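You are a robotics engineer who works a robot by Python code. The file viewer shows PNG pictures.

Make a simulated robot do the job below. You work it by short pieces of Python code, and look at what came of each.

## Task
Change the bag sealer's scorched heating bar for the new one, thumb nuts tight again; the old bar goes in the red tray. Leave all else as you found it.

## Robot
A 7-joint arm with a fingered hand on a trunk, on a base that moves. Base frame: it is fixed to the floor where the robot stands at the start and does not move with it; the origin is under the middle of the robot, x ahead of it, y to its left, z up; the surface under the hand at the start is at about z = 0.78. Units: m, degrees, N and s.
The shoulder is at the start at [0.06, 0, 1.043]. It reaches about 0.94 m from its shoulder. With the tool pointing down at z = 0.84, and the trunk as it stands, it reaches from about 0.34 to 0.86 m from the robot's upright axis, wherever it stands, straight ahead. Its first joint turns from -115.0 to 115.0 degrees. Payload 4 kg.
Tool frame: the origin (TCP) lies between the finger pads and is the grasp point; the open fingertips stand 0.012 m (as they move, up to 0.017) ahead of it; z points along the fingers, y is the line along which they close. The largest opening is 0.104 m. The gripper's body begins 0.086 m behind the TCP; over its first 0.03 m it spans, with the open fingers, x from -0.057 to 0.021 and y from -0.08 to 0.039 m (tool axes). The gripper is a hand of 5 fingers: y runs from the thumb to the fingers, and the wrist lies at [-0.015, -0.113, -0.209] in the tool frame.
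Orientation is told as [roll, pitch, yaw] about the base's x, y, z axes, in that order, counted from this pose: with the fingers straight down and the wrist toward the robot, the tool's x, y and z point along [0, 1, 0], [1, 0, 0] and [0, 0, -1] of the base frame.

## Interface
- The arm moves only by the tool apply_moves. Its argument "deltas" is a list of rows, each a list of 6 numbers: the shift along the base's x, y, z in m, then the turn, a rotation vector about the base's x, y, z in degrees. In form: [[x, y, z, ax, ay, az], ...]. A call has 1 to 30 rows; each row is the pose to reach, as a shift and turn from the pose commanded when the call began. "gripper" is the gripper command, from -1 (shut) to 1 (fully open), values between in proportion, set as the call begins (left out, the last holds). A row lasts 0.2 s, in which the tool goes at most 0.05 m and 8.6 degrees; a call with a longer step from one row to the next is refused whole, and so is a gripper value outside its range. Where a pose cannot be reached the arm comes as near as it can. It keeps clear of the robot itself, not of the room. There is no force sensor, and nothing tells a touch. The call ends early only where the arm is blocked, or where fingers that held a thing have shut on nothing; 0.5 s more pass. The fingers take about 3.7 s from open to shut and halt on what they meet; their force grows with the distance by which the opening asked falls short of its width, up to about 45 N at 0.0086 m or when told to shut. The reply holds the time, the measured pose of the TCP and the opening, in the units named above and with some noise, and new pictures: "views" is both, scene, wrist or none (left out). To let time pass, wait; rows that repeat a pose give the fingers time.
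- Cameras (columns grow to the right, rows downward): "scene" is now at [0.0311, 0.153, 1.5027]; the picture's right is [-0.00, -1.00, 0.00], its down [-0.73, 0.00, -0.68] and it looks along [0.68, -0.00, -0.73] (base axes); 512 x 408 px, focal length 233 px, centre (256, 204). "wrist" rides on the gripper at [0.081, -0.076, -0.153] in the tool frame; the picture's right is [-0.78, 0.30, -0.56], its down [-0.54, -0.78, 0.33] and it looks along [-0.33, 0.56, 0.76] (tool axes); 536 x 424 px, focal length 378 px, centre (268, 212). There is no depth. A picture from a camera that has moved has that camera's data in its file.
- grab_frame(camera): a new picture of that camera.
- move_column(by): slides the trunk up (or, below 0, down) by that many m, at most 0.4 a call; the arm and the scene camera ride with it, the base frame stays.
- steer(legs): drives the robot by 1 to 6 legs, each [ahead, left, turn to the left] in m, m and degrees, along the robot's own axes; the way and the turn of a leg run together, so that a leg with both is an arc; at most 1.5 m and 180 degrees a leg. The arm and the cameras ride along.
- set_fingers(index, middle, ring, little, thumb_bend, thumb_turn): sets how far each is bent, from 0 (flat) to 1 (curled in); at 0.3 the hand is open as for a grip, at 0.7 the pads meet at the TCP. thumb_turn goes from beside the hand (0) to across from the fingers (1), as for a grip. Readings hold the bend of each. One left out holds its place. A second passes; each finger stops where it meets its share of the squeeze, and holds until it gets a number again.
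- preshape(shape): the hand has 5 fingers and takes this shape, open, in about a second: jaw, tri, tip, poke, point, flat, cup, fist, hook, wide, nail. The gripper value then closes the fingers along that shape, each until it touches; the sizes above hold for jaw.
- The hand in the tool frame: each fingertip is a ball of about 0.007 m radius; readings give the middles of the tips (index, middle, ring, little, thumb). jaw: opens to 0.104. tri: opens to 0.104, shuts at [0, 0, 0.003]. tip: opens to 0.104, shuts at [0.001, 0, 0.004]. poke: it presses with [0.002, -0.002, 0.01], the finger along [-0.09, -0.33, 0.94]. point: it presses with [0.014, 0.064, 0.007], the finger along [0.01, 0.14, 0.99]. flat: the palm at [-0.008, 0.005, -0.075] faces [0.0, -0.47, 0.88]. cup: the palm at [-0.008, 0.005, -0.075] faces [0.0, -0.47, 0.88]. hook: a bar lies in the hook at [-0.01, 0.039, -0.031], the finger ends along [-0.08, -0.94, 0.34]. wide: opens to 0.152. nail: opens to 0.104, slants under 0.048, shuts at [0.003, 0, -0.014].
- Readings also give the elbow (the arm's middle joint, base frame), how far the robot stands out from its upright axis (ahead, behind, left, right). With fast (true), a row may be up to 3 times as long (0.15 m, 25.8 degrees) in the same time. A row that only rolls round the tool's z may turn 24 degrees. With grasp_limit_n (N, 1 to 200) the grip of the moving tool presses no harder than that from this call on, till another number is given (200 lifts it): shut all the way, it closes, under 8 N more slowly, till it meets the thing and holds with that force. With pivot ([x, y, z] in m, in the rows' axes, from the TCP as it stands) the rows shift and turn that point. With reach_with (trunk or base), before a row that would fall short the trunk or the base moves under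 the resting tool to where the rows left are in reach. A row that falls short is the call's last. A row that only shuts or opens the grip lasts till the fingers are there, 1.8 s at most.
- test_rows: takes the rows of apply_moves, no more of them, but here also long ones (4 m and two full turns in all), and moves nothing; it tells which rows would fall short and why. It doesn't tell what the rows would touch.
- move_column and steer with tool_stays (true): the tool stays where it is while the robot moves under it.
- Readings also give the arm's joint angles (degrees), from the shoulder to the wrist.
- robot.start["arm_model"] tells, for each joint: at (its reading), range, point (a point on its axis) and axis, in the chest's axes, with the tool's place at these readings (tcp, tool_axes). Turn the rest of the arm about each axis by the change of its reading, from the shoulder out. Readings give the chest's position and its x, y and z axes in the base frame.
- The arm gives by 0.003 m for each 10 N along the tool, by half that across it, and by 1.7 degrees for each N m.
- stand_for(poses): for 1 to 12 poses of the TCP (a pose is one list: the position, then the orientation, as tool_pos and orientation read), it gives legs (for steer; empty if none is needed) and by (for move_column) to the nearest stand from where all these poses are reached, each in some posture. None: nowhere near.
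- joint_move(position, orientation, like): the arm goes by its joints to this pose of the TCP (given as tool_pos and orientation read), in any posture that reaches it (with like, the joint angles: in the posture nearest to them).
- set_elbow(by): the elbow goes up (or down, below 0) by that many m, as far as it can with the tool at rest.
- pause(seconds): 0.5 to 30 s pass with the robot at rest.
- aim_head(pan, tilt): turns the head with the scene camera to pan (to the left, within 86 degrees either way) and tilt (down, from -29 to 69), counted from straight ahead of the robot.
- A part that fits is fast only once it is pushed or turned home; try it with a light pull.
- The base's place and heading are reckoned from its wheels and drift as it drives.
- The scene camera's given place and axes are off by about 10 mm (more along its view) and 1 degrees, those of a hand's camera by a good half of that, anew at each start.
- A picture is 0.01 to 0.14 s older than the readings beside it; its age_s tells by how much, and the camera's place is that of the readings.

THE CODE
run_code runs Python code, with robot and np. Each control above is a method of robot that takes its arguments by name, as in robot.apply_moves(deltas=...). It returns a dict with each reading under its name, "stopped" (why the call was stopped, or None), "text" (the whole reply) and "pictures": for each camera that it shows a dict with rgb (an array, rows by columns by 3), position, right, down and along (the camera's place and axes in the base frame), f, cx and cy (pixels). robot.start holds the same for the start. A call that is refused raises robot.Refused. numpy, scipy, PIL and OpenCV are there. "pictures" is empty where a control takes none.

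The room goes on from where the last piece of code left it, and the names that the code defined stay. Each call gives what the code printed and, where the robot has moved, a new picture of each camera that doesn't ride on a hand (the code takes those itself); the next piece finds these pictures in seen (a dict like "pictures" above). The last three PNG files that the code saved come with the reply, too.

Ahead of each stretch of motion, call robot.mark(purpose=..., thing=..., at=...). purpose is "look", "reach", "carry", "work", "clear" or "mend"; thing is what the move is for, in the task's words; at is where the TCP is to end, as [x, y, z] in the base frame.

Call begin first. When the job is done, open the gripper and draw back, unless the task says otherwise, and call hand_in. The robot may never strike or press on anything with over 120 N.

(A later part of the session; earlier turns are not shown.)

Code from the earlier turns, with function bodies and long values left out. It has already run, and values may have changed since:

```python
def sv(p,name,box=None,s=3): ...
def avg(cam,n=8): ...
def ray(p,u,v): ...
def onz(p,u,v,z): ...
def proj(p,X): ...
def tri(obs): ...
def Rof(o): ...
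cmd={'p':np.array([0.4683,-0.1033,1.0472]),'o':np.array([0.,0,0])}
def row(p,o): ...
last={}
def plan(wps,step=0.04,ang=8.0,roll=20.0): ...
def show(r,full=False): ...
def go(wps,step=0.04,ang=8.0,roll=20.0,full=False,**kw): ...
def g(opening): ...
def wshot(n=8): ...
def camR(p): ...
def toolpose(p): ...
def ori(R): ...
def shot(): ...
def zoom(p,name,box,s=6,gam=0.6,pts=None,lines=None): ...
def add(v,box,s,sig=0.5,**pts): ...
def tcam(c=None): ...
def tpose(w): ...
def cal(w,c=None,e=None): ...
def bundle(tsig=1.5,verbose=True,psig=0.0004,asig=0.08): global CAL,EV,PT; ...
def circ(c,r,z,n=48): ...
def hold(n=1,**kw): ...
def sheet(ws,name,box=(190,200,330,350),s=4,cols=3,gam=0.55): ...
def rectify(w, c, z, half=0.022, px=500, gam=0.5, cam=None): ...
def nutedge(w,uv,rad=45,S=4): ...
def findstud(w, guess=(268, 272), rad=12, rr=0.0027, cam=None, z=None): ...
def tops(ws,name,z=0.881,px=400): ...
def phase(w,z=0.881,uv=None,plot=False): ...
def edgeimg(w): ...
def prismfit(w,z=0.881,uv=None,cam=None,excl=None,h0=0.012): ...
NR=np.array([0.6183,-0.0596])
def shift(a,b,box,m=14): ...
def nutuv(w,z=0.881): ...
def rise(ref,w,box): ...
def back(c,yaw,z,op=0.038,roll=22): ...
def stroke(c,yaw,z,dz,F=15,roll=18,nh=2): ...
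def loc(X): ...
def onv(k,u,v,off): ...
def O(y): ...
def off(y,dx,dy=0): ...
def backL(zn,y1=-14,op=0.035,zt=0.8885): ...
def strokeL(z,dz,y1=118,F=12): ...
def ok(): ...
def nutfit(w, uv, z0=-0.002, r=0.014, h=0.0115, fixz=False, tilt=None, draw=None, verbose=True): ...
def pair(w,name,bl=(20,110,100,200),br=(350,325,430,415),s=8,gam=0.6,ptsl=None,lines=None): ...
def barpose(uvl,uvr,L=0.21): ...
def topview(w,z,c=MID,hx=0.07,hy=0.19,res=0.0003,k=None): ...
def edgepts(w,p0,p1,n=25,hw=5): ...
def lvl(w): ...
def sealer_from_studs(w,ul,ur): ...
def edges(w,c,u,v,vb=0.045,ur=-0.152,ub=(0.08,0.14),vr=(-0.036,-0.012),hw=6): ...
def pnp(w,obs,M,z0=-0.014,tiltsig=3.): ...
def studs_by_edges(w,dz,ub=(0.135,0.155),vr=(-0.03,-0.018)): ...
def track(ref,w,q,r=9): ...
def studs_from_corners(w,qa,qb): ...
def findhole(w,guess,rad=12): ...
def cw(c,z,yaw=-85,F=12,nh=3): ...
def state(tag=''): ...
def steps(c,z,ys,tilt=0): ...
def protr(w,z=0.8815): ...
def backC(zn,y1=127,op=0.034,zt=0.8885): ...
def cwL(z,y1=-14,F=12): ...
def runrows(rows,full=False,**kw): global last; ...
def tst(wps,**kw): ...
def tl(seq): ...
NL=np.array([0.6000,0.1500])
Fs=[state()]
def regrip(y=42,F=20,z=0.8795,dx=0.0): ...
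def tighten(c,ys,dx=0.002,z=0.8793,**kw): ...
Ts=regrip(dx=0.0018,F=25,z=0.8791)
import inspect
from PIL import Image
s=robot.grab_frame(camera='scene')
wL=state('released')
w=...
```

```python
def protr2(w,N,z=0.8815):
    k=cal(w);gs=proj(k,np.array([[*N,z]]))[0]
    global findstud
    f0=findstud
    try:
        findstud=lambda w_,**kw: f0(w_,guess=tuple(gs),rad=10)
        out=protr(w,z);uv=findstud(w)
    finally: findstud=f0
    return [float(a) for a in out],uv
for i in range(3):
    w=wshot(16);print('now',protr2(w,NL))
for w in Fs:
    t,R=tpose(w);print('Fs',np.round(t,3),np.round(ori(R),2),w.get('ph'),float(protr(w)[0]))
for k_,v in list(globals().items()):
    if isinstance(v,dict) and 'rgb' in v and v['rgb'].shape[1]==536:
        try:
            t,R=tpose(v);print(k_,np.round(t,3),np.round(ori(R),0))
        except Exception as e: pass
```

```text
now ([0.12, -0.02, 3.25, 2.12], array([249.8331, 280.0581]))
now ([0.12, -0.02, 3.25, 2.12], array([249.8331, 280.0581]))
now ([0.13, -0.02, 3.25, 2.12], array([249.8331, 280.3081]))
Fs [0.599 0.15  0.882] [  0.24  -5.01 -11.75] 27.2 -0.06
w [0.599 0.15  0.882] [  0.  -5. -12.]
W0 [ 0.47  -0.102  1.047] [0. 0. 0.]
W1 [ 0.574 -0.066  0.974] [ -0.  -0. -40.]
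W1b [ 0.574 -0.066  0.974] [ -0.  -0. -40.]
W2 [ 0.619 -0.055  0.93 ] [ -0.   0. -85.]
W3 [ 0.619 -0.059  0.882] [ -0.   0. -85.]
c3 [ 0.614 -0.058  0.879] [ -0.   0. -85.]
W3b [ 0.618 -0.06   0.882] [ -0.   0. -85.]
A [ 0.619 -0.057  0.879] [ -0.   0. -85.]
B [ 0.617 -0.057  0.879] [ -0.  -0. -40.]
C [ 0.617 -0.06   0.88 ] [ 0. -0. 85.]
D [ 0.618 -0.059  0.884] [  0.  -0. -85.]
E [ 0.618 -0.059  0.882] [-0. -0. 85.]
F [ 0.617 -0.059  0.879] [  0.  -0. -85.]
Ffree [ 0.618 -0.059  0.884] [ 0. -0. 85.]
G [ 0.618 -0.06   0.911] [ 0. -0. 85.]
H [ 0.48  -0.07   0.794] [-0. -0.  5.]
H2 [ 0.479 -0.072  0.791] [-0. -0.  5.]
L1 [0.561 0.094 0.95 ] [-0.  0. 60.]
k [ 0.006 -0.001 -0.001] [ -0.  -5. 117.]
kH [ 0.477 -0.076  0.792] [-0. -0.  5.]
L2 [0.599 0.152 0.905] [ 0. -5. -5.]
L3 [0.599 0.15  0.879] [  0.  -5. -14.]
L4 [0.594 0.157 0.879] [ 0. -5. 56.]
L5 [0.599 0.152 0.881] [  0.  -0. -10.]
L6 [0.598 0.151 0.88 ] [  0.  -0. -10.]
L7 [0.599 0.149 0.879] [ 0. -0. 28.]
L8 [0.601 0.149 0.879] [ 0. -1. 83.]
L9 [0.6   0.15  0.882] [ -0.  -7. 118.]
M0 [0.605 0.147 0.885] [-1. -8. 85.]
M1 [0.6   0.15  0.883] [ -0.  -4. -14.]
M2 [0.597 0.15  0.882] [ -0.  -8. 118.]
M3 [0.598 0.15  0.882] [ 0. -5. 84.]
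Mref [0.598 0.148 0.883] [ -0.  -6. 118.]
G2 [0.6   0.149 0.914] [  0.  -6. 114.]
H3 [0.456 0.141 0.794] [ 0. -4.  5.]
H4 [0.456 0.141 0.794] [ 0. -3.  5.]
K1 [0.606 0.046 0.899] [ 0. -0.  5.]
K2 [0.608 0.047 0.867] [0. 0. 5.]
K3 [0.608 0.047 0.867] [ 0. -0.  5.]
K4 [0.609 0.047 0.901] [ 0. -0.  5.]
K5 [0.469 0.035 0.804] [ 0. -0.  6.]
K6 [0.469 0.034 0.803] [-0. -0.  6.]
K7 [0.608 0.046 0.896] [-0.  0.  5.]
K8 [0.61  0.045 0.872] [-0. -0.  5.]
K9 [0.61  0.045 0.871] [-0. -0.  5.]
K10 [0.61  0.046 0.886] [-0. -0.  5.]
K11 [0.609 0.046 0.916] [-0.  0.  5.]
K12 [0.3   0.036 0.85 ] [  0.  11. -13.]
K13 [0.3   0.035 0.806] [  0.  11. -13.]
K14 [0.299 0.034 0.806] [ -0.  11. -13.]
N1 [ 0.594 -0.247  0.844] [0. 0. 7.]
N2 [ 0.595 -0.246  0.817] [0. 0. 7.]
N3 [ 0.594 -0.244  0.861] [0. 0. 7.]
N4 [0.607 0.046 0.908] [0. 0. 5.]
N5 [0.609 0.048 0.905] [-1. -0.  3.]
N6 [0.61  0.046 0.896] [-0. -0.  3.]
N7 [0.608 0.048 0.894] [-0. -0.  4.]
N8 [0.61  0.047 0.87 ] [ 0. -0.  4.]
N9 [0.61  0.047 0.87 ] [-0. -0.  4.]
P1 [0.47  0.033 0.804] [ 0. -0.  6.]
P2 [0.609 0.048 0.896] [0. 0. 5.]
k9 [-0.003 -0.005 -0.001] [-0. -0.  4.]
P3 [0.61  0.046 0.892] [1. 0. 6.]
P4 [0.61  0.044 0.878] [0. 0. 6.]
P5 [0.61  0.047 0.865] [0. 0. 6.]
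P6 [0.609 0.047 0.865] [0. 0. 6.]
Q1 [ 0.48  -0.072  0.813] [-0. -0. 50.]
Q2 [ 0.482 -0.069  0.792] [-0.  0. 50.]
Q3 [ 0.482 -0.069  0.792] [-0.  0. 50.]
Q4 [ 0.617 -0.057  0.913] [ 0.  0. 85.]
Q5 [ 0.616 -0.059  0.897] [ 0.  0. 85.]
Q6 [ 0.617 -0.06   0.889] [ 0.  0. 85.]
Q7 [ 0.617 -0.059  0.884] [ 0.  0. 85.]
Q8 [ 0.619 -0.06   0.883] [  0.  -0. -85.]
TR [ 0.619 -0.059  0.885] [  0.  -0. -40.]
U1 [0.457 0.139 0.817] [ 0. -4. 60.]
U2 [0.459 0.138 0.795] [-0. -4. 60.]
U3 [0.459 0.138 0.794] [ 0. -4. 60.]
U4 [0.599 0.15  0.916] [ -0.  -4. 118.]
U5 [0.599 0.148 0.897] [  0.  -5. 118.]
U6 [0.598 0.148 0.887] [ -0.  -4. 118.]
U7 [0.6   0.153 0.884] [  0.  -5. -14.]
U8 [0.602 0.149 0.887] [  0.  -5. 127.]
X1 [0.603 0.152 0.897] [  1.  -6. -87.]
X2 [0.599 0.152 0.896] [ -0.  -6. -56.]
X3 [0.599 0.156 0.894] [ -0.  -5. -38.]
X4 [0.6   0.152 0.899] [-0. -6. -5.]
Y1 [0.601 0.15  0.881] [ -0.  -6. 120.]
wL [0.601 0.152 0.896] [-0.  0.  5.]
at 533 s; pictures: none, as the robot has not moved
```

```python
ims=[]
for nm,N in (('W2',NR),('W3',NR),('W3b',NR),('A',NR),('B',NR),('C',NR),('D',NR),('E',NR),('F',NR),('TR',NR),('L2',NL),('L3',NL),('L4',NL),('L5',NL),('L6',NL),('L7',NL),('L8',NL),('L9',NL),('M1',NL),('wL',NL)):
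    w_=globals()[nm]
    try:
        pr,uv=protr2(w_,N);f,_=prismfit(w_,uv=uv);t,R=tpose(w_)
        print(nm,np.round(ori(R),1),pr,'phase',f['ph'],'h',f['h'])
        if nm in('L2','wL','W3b','TR'):
            u,v=int(uv[0]),int(uv[1]);ims.append(Image.fromarray(np.clip(255*(w_['rgb']/255.)**.6,0,255).astype(np.uint8)).crop((u-50,v-40,u+40,v+50)).resize((540,540),Image.LANCZOS))
    except Exception as e: print(nm,'x',e)
S_=Image.new('RGB',(1080,1080))
for i,im in enumerate(ims): S_.paste(im,(540*(i%2),540*(i//2)))
S_.save('w0.png')
print([float(protr(w_)[0]) for w_ in Ts])
```

```text
W2 [ -0.1   0.1 -85. ] [-0.02, -0.01, 3.3, 2.08] phase 5.9 h 11.6
W3 [ -0.2   0.1 -85. ] [-0.03, 0.0, 3.31, 2.02] phase 5.9 h 11.5
W3b [ -0.1   0.1 -85. ] [-0.18, -0.09, 3.3, 2.09] phase 4.6 h 11.5
A [ -0.2   0.1 -84.8] [-0.15, -0.0, 3.26, 2.06] phase 6.1 h 11.3
B [ -0.1  -0.1 -40. ] [-0.06, -0.0, 3.29, 2.09] phase 23.3 h 11.5
C [ 0.1 -0.4 84.9] [-0.57, -0.03, 3.21, 2.13] phase 28.0 h 11.2
D [  0.2  -0.3 -85.1] [-1.39, -0.08, 3.34, 2.04] phase 23.7 h 11.6
E [-0.2 -0.2 84.9] [-1.05, 0.04, 3.25, 2.14] phase 6.7 h 11.3
F [  0.2  -0.2 -85. ] [-0.7, -0.01, 3.31, 2.09] phase 26.7 h 11.5
TR [  0.1  -0.1 -40.2] [0.09, 0.03, 3.31, 2.08] phase 20.9 h 11.5
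L2 [ 0.1 -5.  -4.9] [-0.04, -0.03, 3.24, 2.13] phase 3.4 h 10.5
L3 [  0.   -4.9 -13.9] [0.02, -0.03, 3.26, 2.14] phase 3.6 h 10.7
L4 [ 0.4 -5.  56.3] [-0.3, -0.16, 3.03, 2.24] phase 9.2 h 12.4
L5 [  0.2  -0.2 -10.2] [-0.36, 0.0, 3.3, 2.11] phase 28.7 h 11.0
L6 [ 0.1 -0.1 -9.9] [-0.36, -0.02, 3.27, 2.15] phase 28.8 h 11.1
L7 [ 0.  -0.  27.8] [-0.38, -0.04, 3.27, 2.16] phase 2.1 h 11.1
L8 [ 0.2 -1.1 83.2] [-0.56, -0.02, 3.25, 2.15] phase 26.5 h 11.3
L9 [ -0.1  -7.  118. ] [-0.67, 0.03, 3.34, 2.1] phase 4.7 h 11.6
M1 [ -0.1  -4.1 -14. ] [-1.11, 0.01, 3.28, 2.16] phase 12.0 h 11.1
wL [-0.3  0.1  5. ] [0.13, -0.01, 3.26, 2.11] phase 5.9 h 10.5
[0.02, 0.24, 0.2, 0.12, 0.24, -5.45]
at 533 s; pictures: w0.png
```

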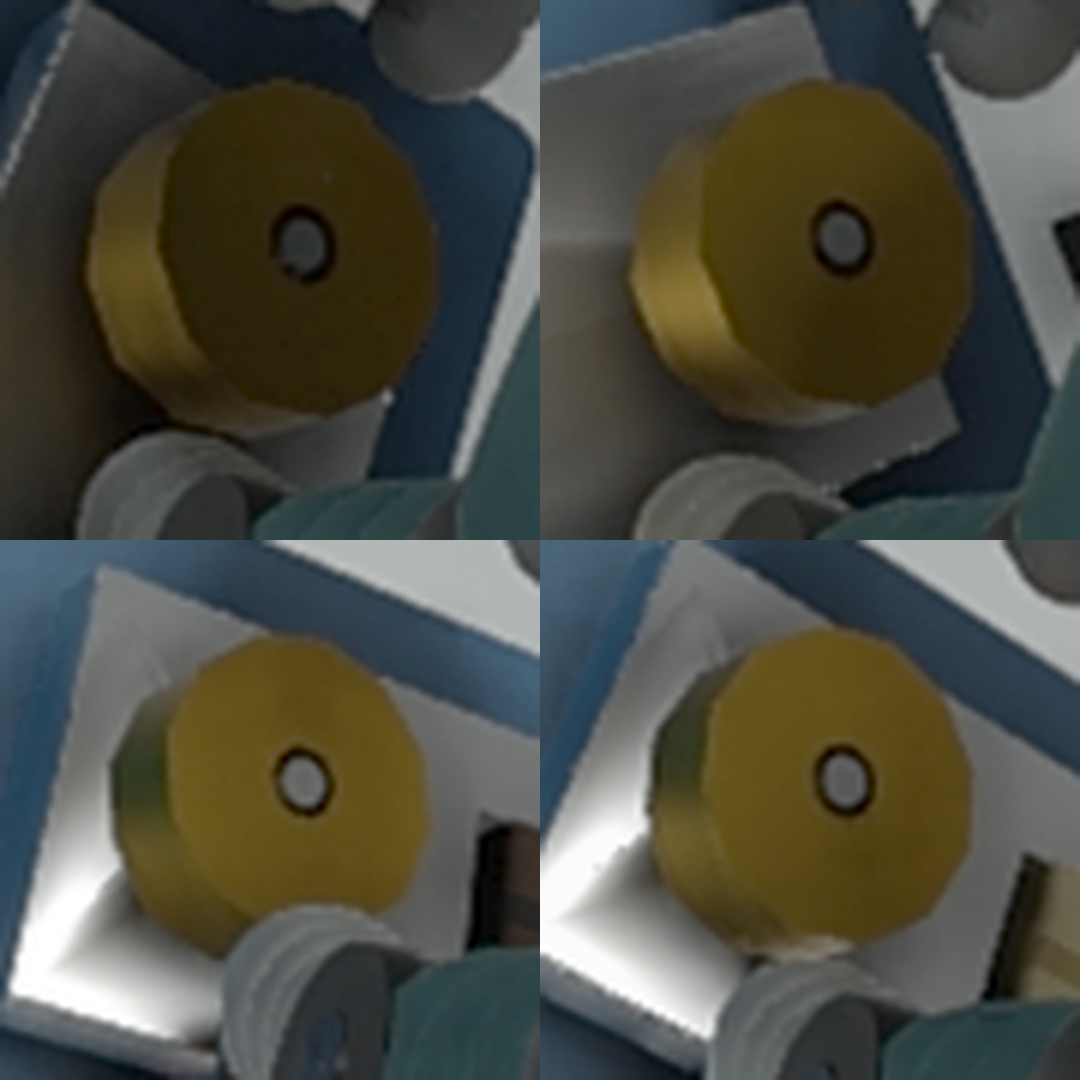

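```python
robot.mark(purpose='clear',thing='bag sealer',at=[0.565,-0.01,0.95])
r=go([([0.597,0.135,0.915],5),([0.585,0.08,0.933],3),([0.565,-0.01,0.95],0)],gripper=1)
print(last['text'])
Z1=wshot(16);sv(Z1,'w0.png',None,2)
for N in (NR,):
    pr,uv=protr2(Z1,N);f,_=prismfit(Z1,uv=uv);print(pr,uv,f)
u,v=int(uv[0]),int(uv[1]);sv(Z1,'w1.png',(u-110,v-60,u+50,v+60),6)
```

```text
t 534.8 pos [0.5647, -0.0132, 0.9492] ori [0.2, -0.1, 0.1] open 0.0979  
time: 534.8
tool_pos: [0.5647, -0.0132, 0.9492]
orientation: [0.2, -0.1, 0.1]
opening: 0.0979
shape: tri
bend: [0.3, 0.3, 0.95, 0.96, 0.34, 0.97]
fingertips: [[0.0094, 0.0585, 0.003], [-0.0091, 0.0587, 0.0042], [-0.0245, -0.0063, -0.0559], [-0.0356, -0.008, -0.0614], [0.0005, -0.0604, 0.0011]]
joint angles: [-31.9, 24.6, -44.1, 108.8, 55.4, 23.7, -50.0]
elbow: [0.1855, 0.0751, 1.3624]
joints allow a turn about the tool's z of: [180.0, -190.0]
trunk travel left (down, up): [-0.623, 0.367]
robot x, y, heading: [0.0015, 0.0023, -0.1]
stands out: [0.641, 0.276, 0.276, 0.276]
chest position: [0.0024, 0.0011, 1.0438]
chest axes: [[1.0, 0.0001, -0.0013], [-0.0001, 1.0, -0.0009], [0.0013, 0.0009, 1.0]]
head pan, tilt: [0.0, 46.9]
[0.16, 0.01, 3.38, 2.07] [285.973  259.9372] {'c': array([ 0.6175, -0.0588,  0.881 ]), 'off': array([-0.48,  0.09]), 'r': np.float64(13.88), 'h': np.float64(10.9), 'ph': np.float64(1.9), 'alt': [(np.float64(-0.392), np.float64(1.9)), (np.float64(-0.392), np.float64(1.9)), (np.float64(-0.392), np.float64(2.2))]}
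at 535 s; pictures: scene, w0.png, w1.png
```

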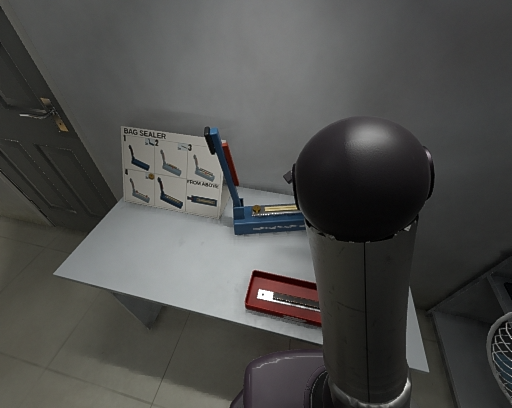

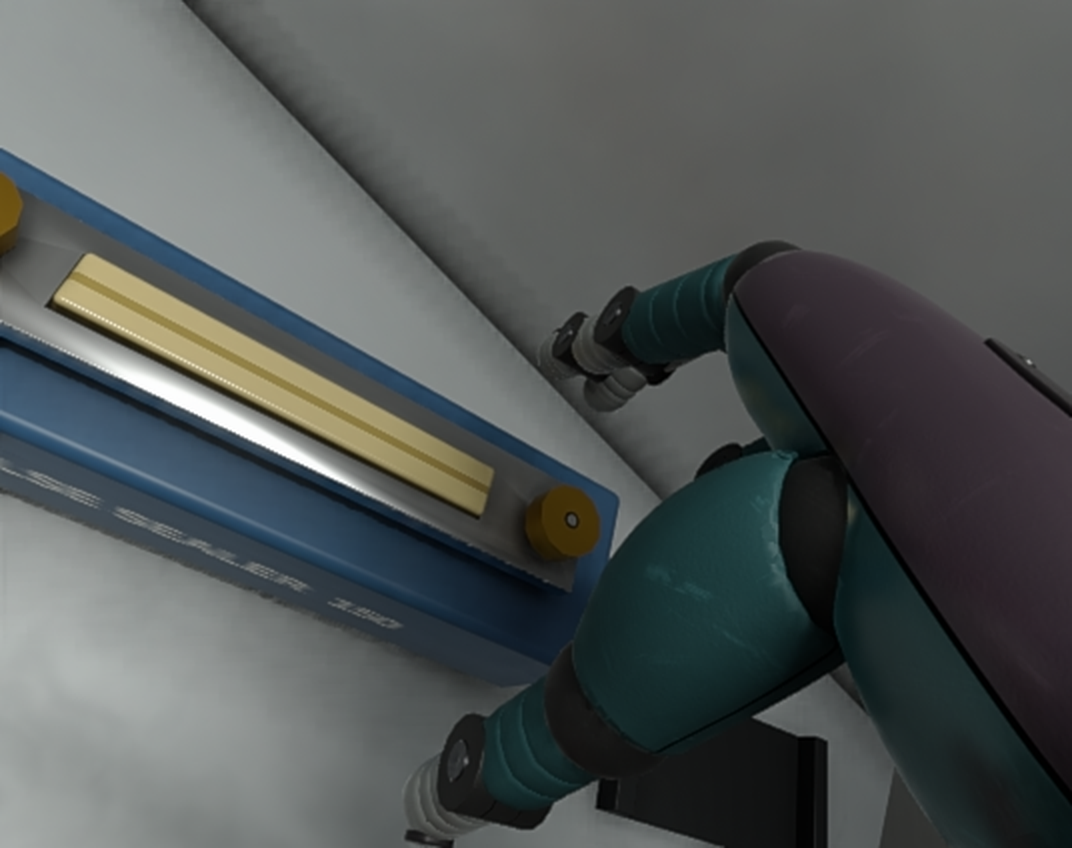

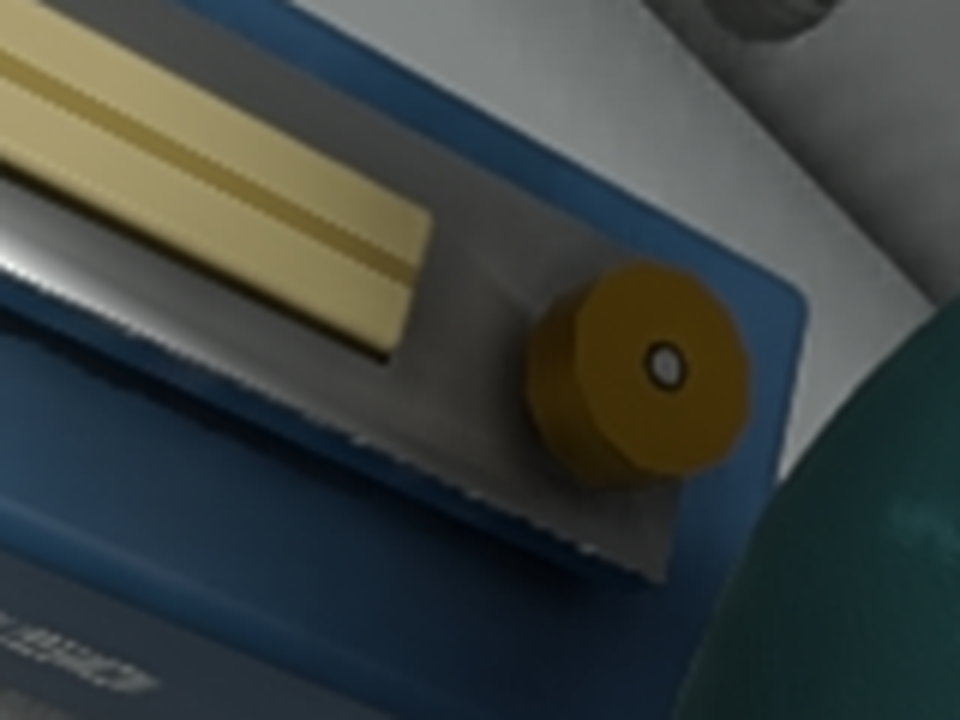

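```python
print(robot.start['tool_pos'],robot.start['orientation'],robot.start['elbow'])
robot.mark(purpose='clear',thing='bag sealer',at=[0.46,-0.17,1.03])
r=go([([0.46,-0.17,1.03],0)])
print(last['elbow'],last['opening'])
SF=avg('scene',12)
box=(40,110,440,390)
a=Image.fromarray(robot.start['pictures']['scene']['rgb']).crop(box).resize((1200,840),Image.LANCZOS);a.save('s_start.png')
sv(SF,'s_end.png',box,3)
Z2=wshot(8);sv(Z2,'w0.png',None,2)
```

```text
[0.4683, -0.1035, 1.0472] [0.0, 0.0, 0.0] [0.0318, -0.0717, 1.3846]
t 537.2 pos [0.462, -0.1698, 1.0317] ori [0.1, 0.0, 0.2] open 0.0979  
[0.1023, 0.0139, 1.3898] 0.0979
at 538 s; pictures: scene, s_start.png, s_end.png, w0.png
```

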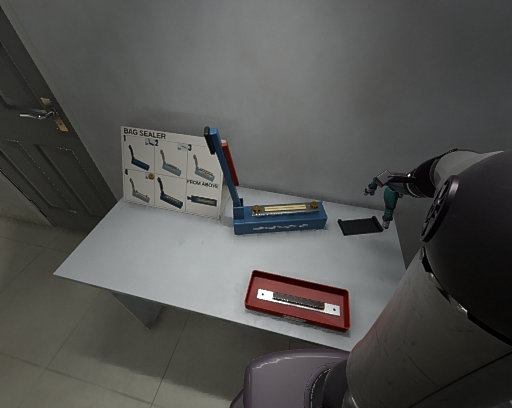

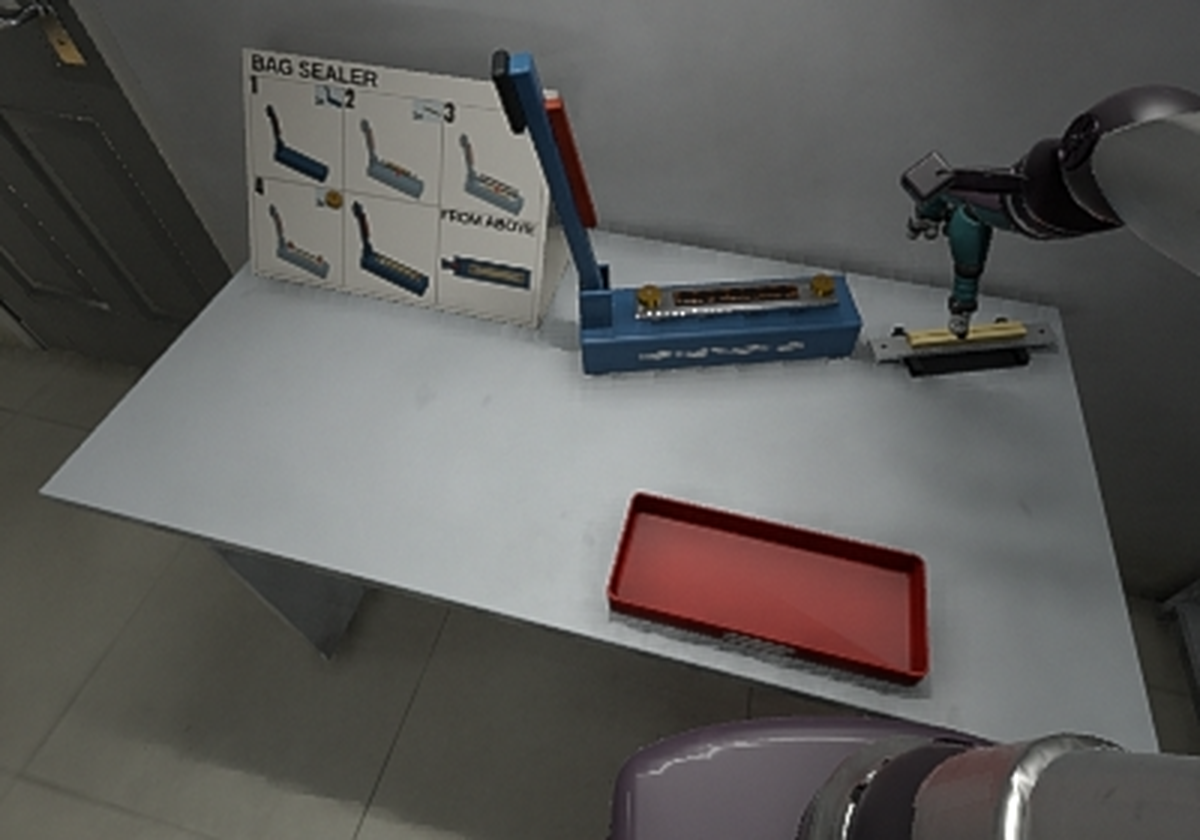

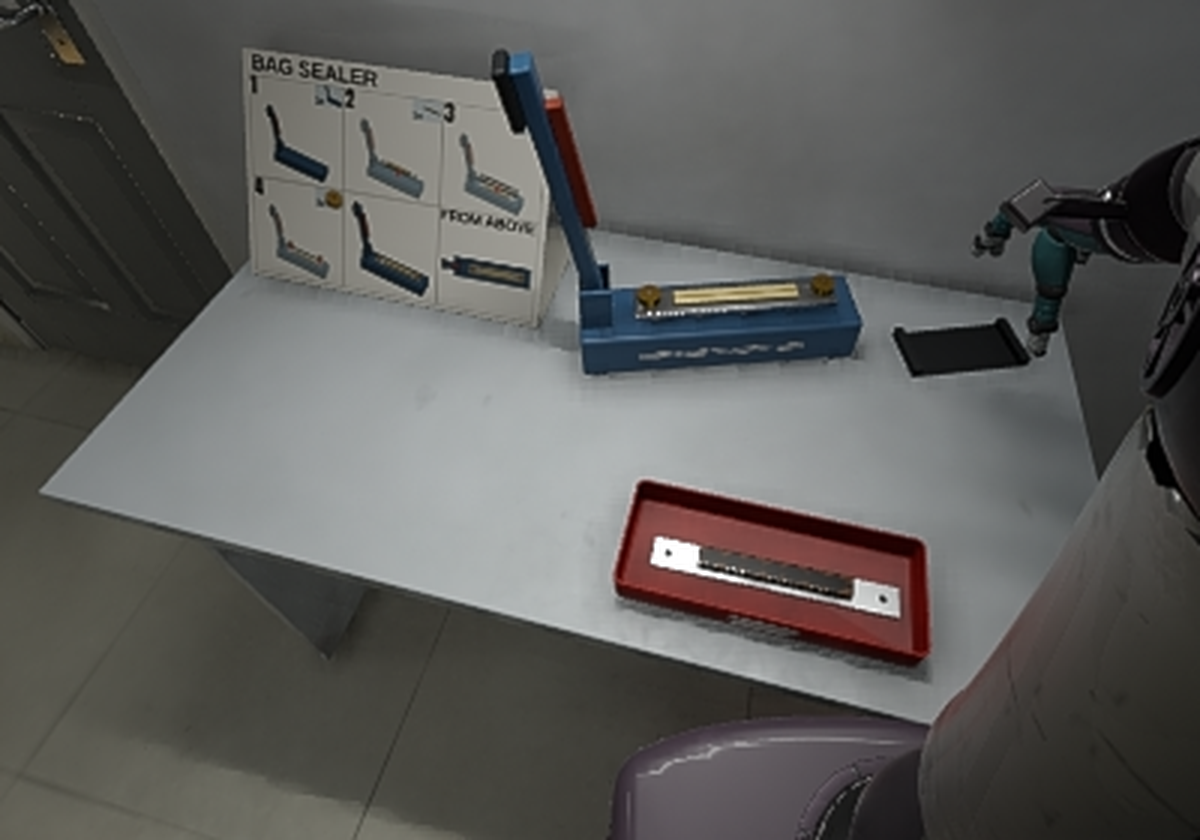

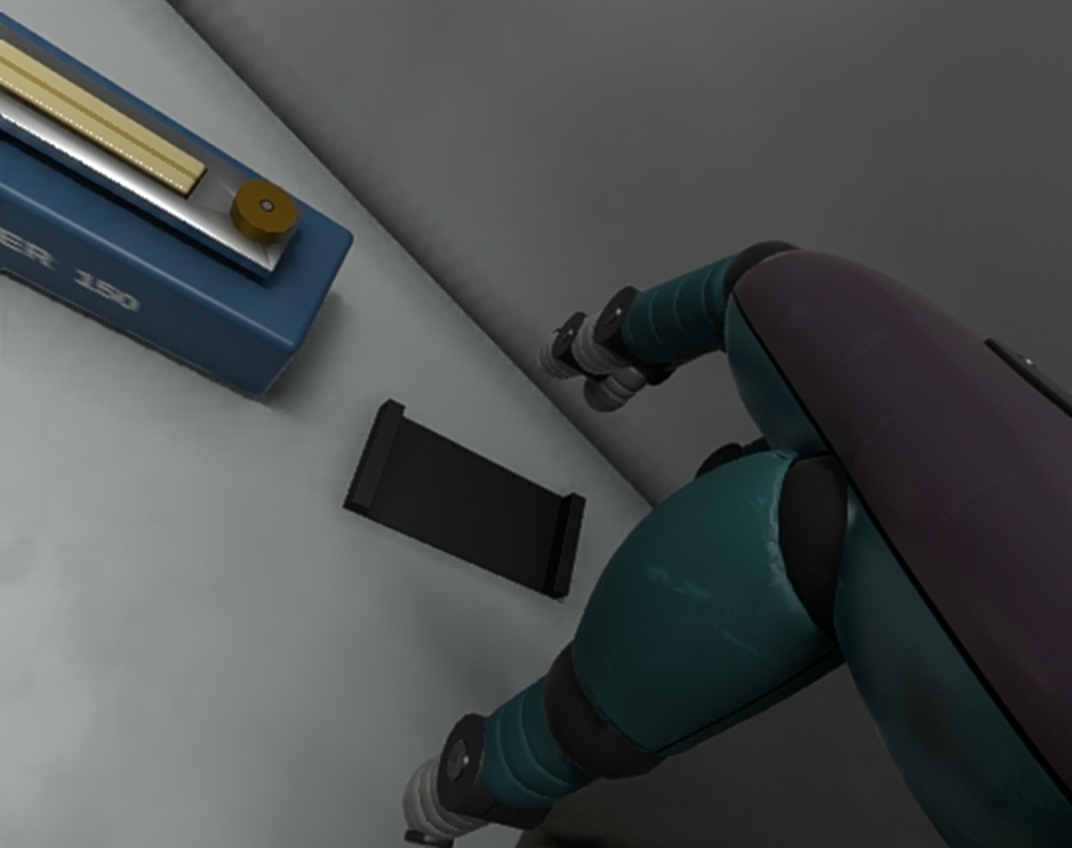

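Request:
hand_in()

```text
Handed in.
```

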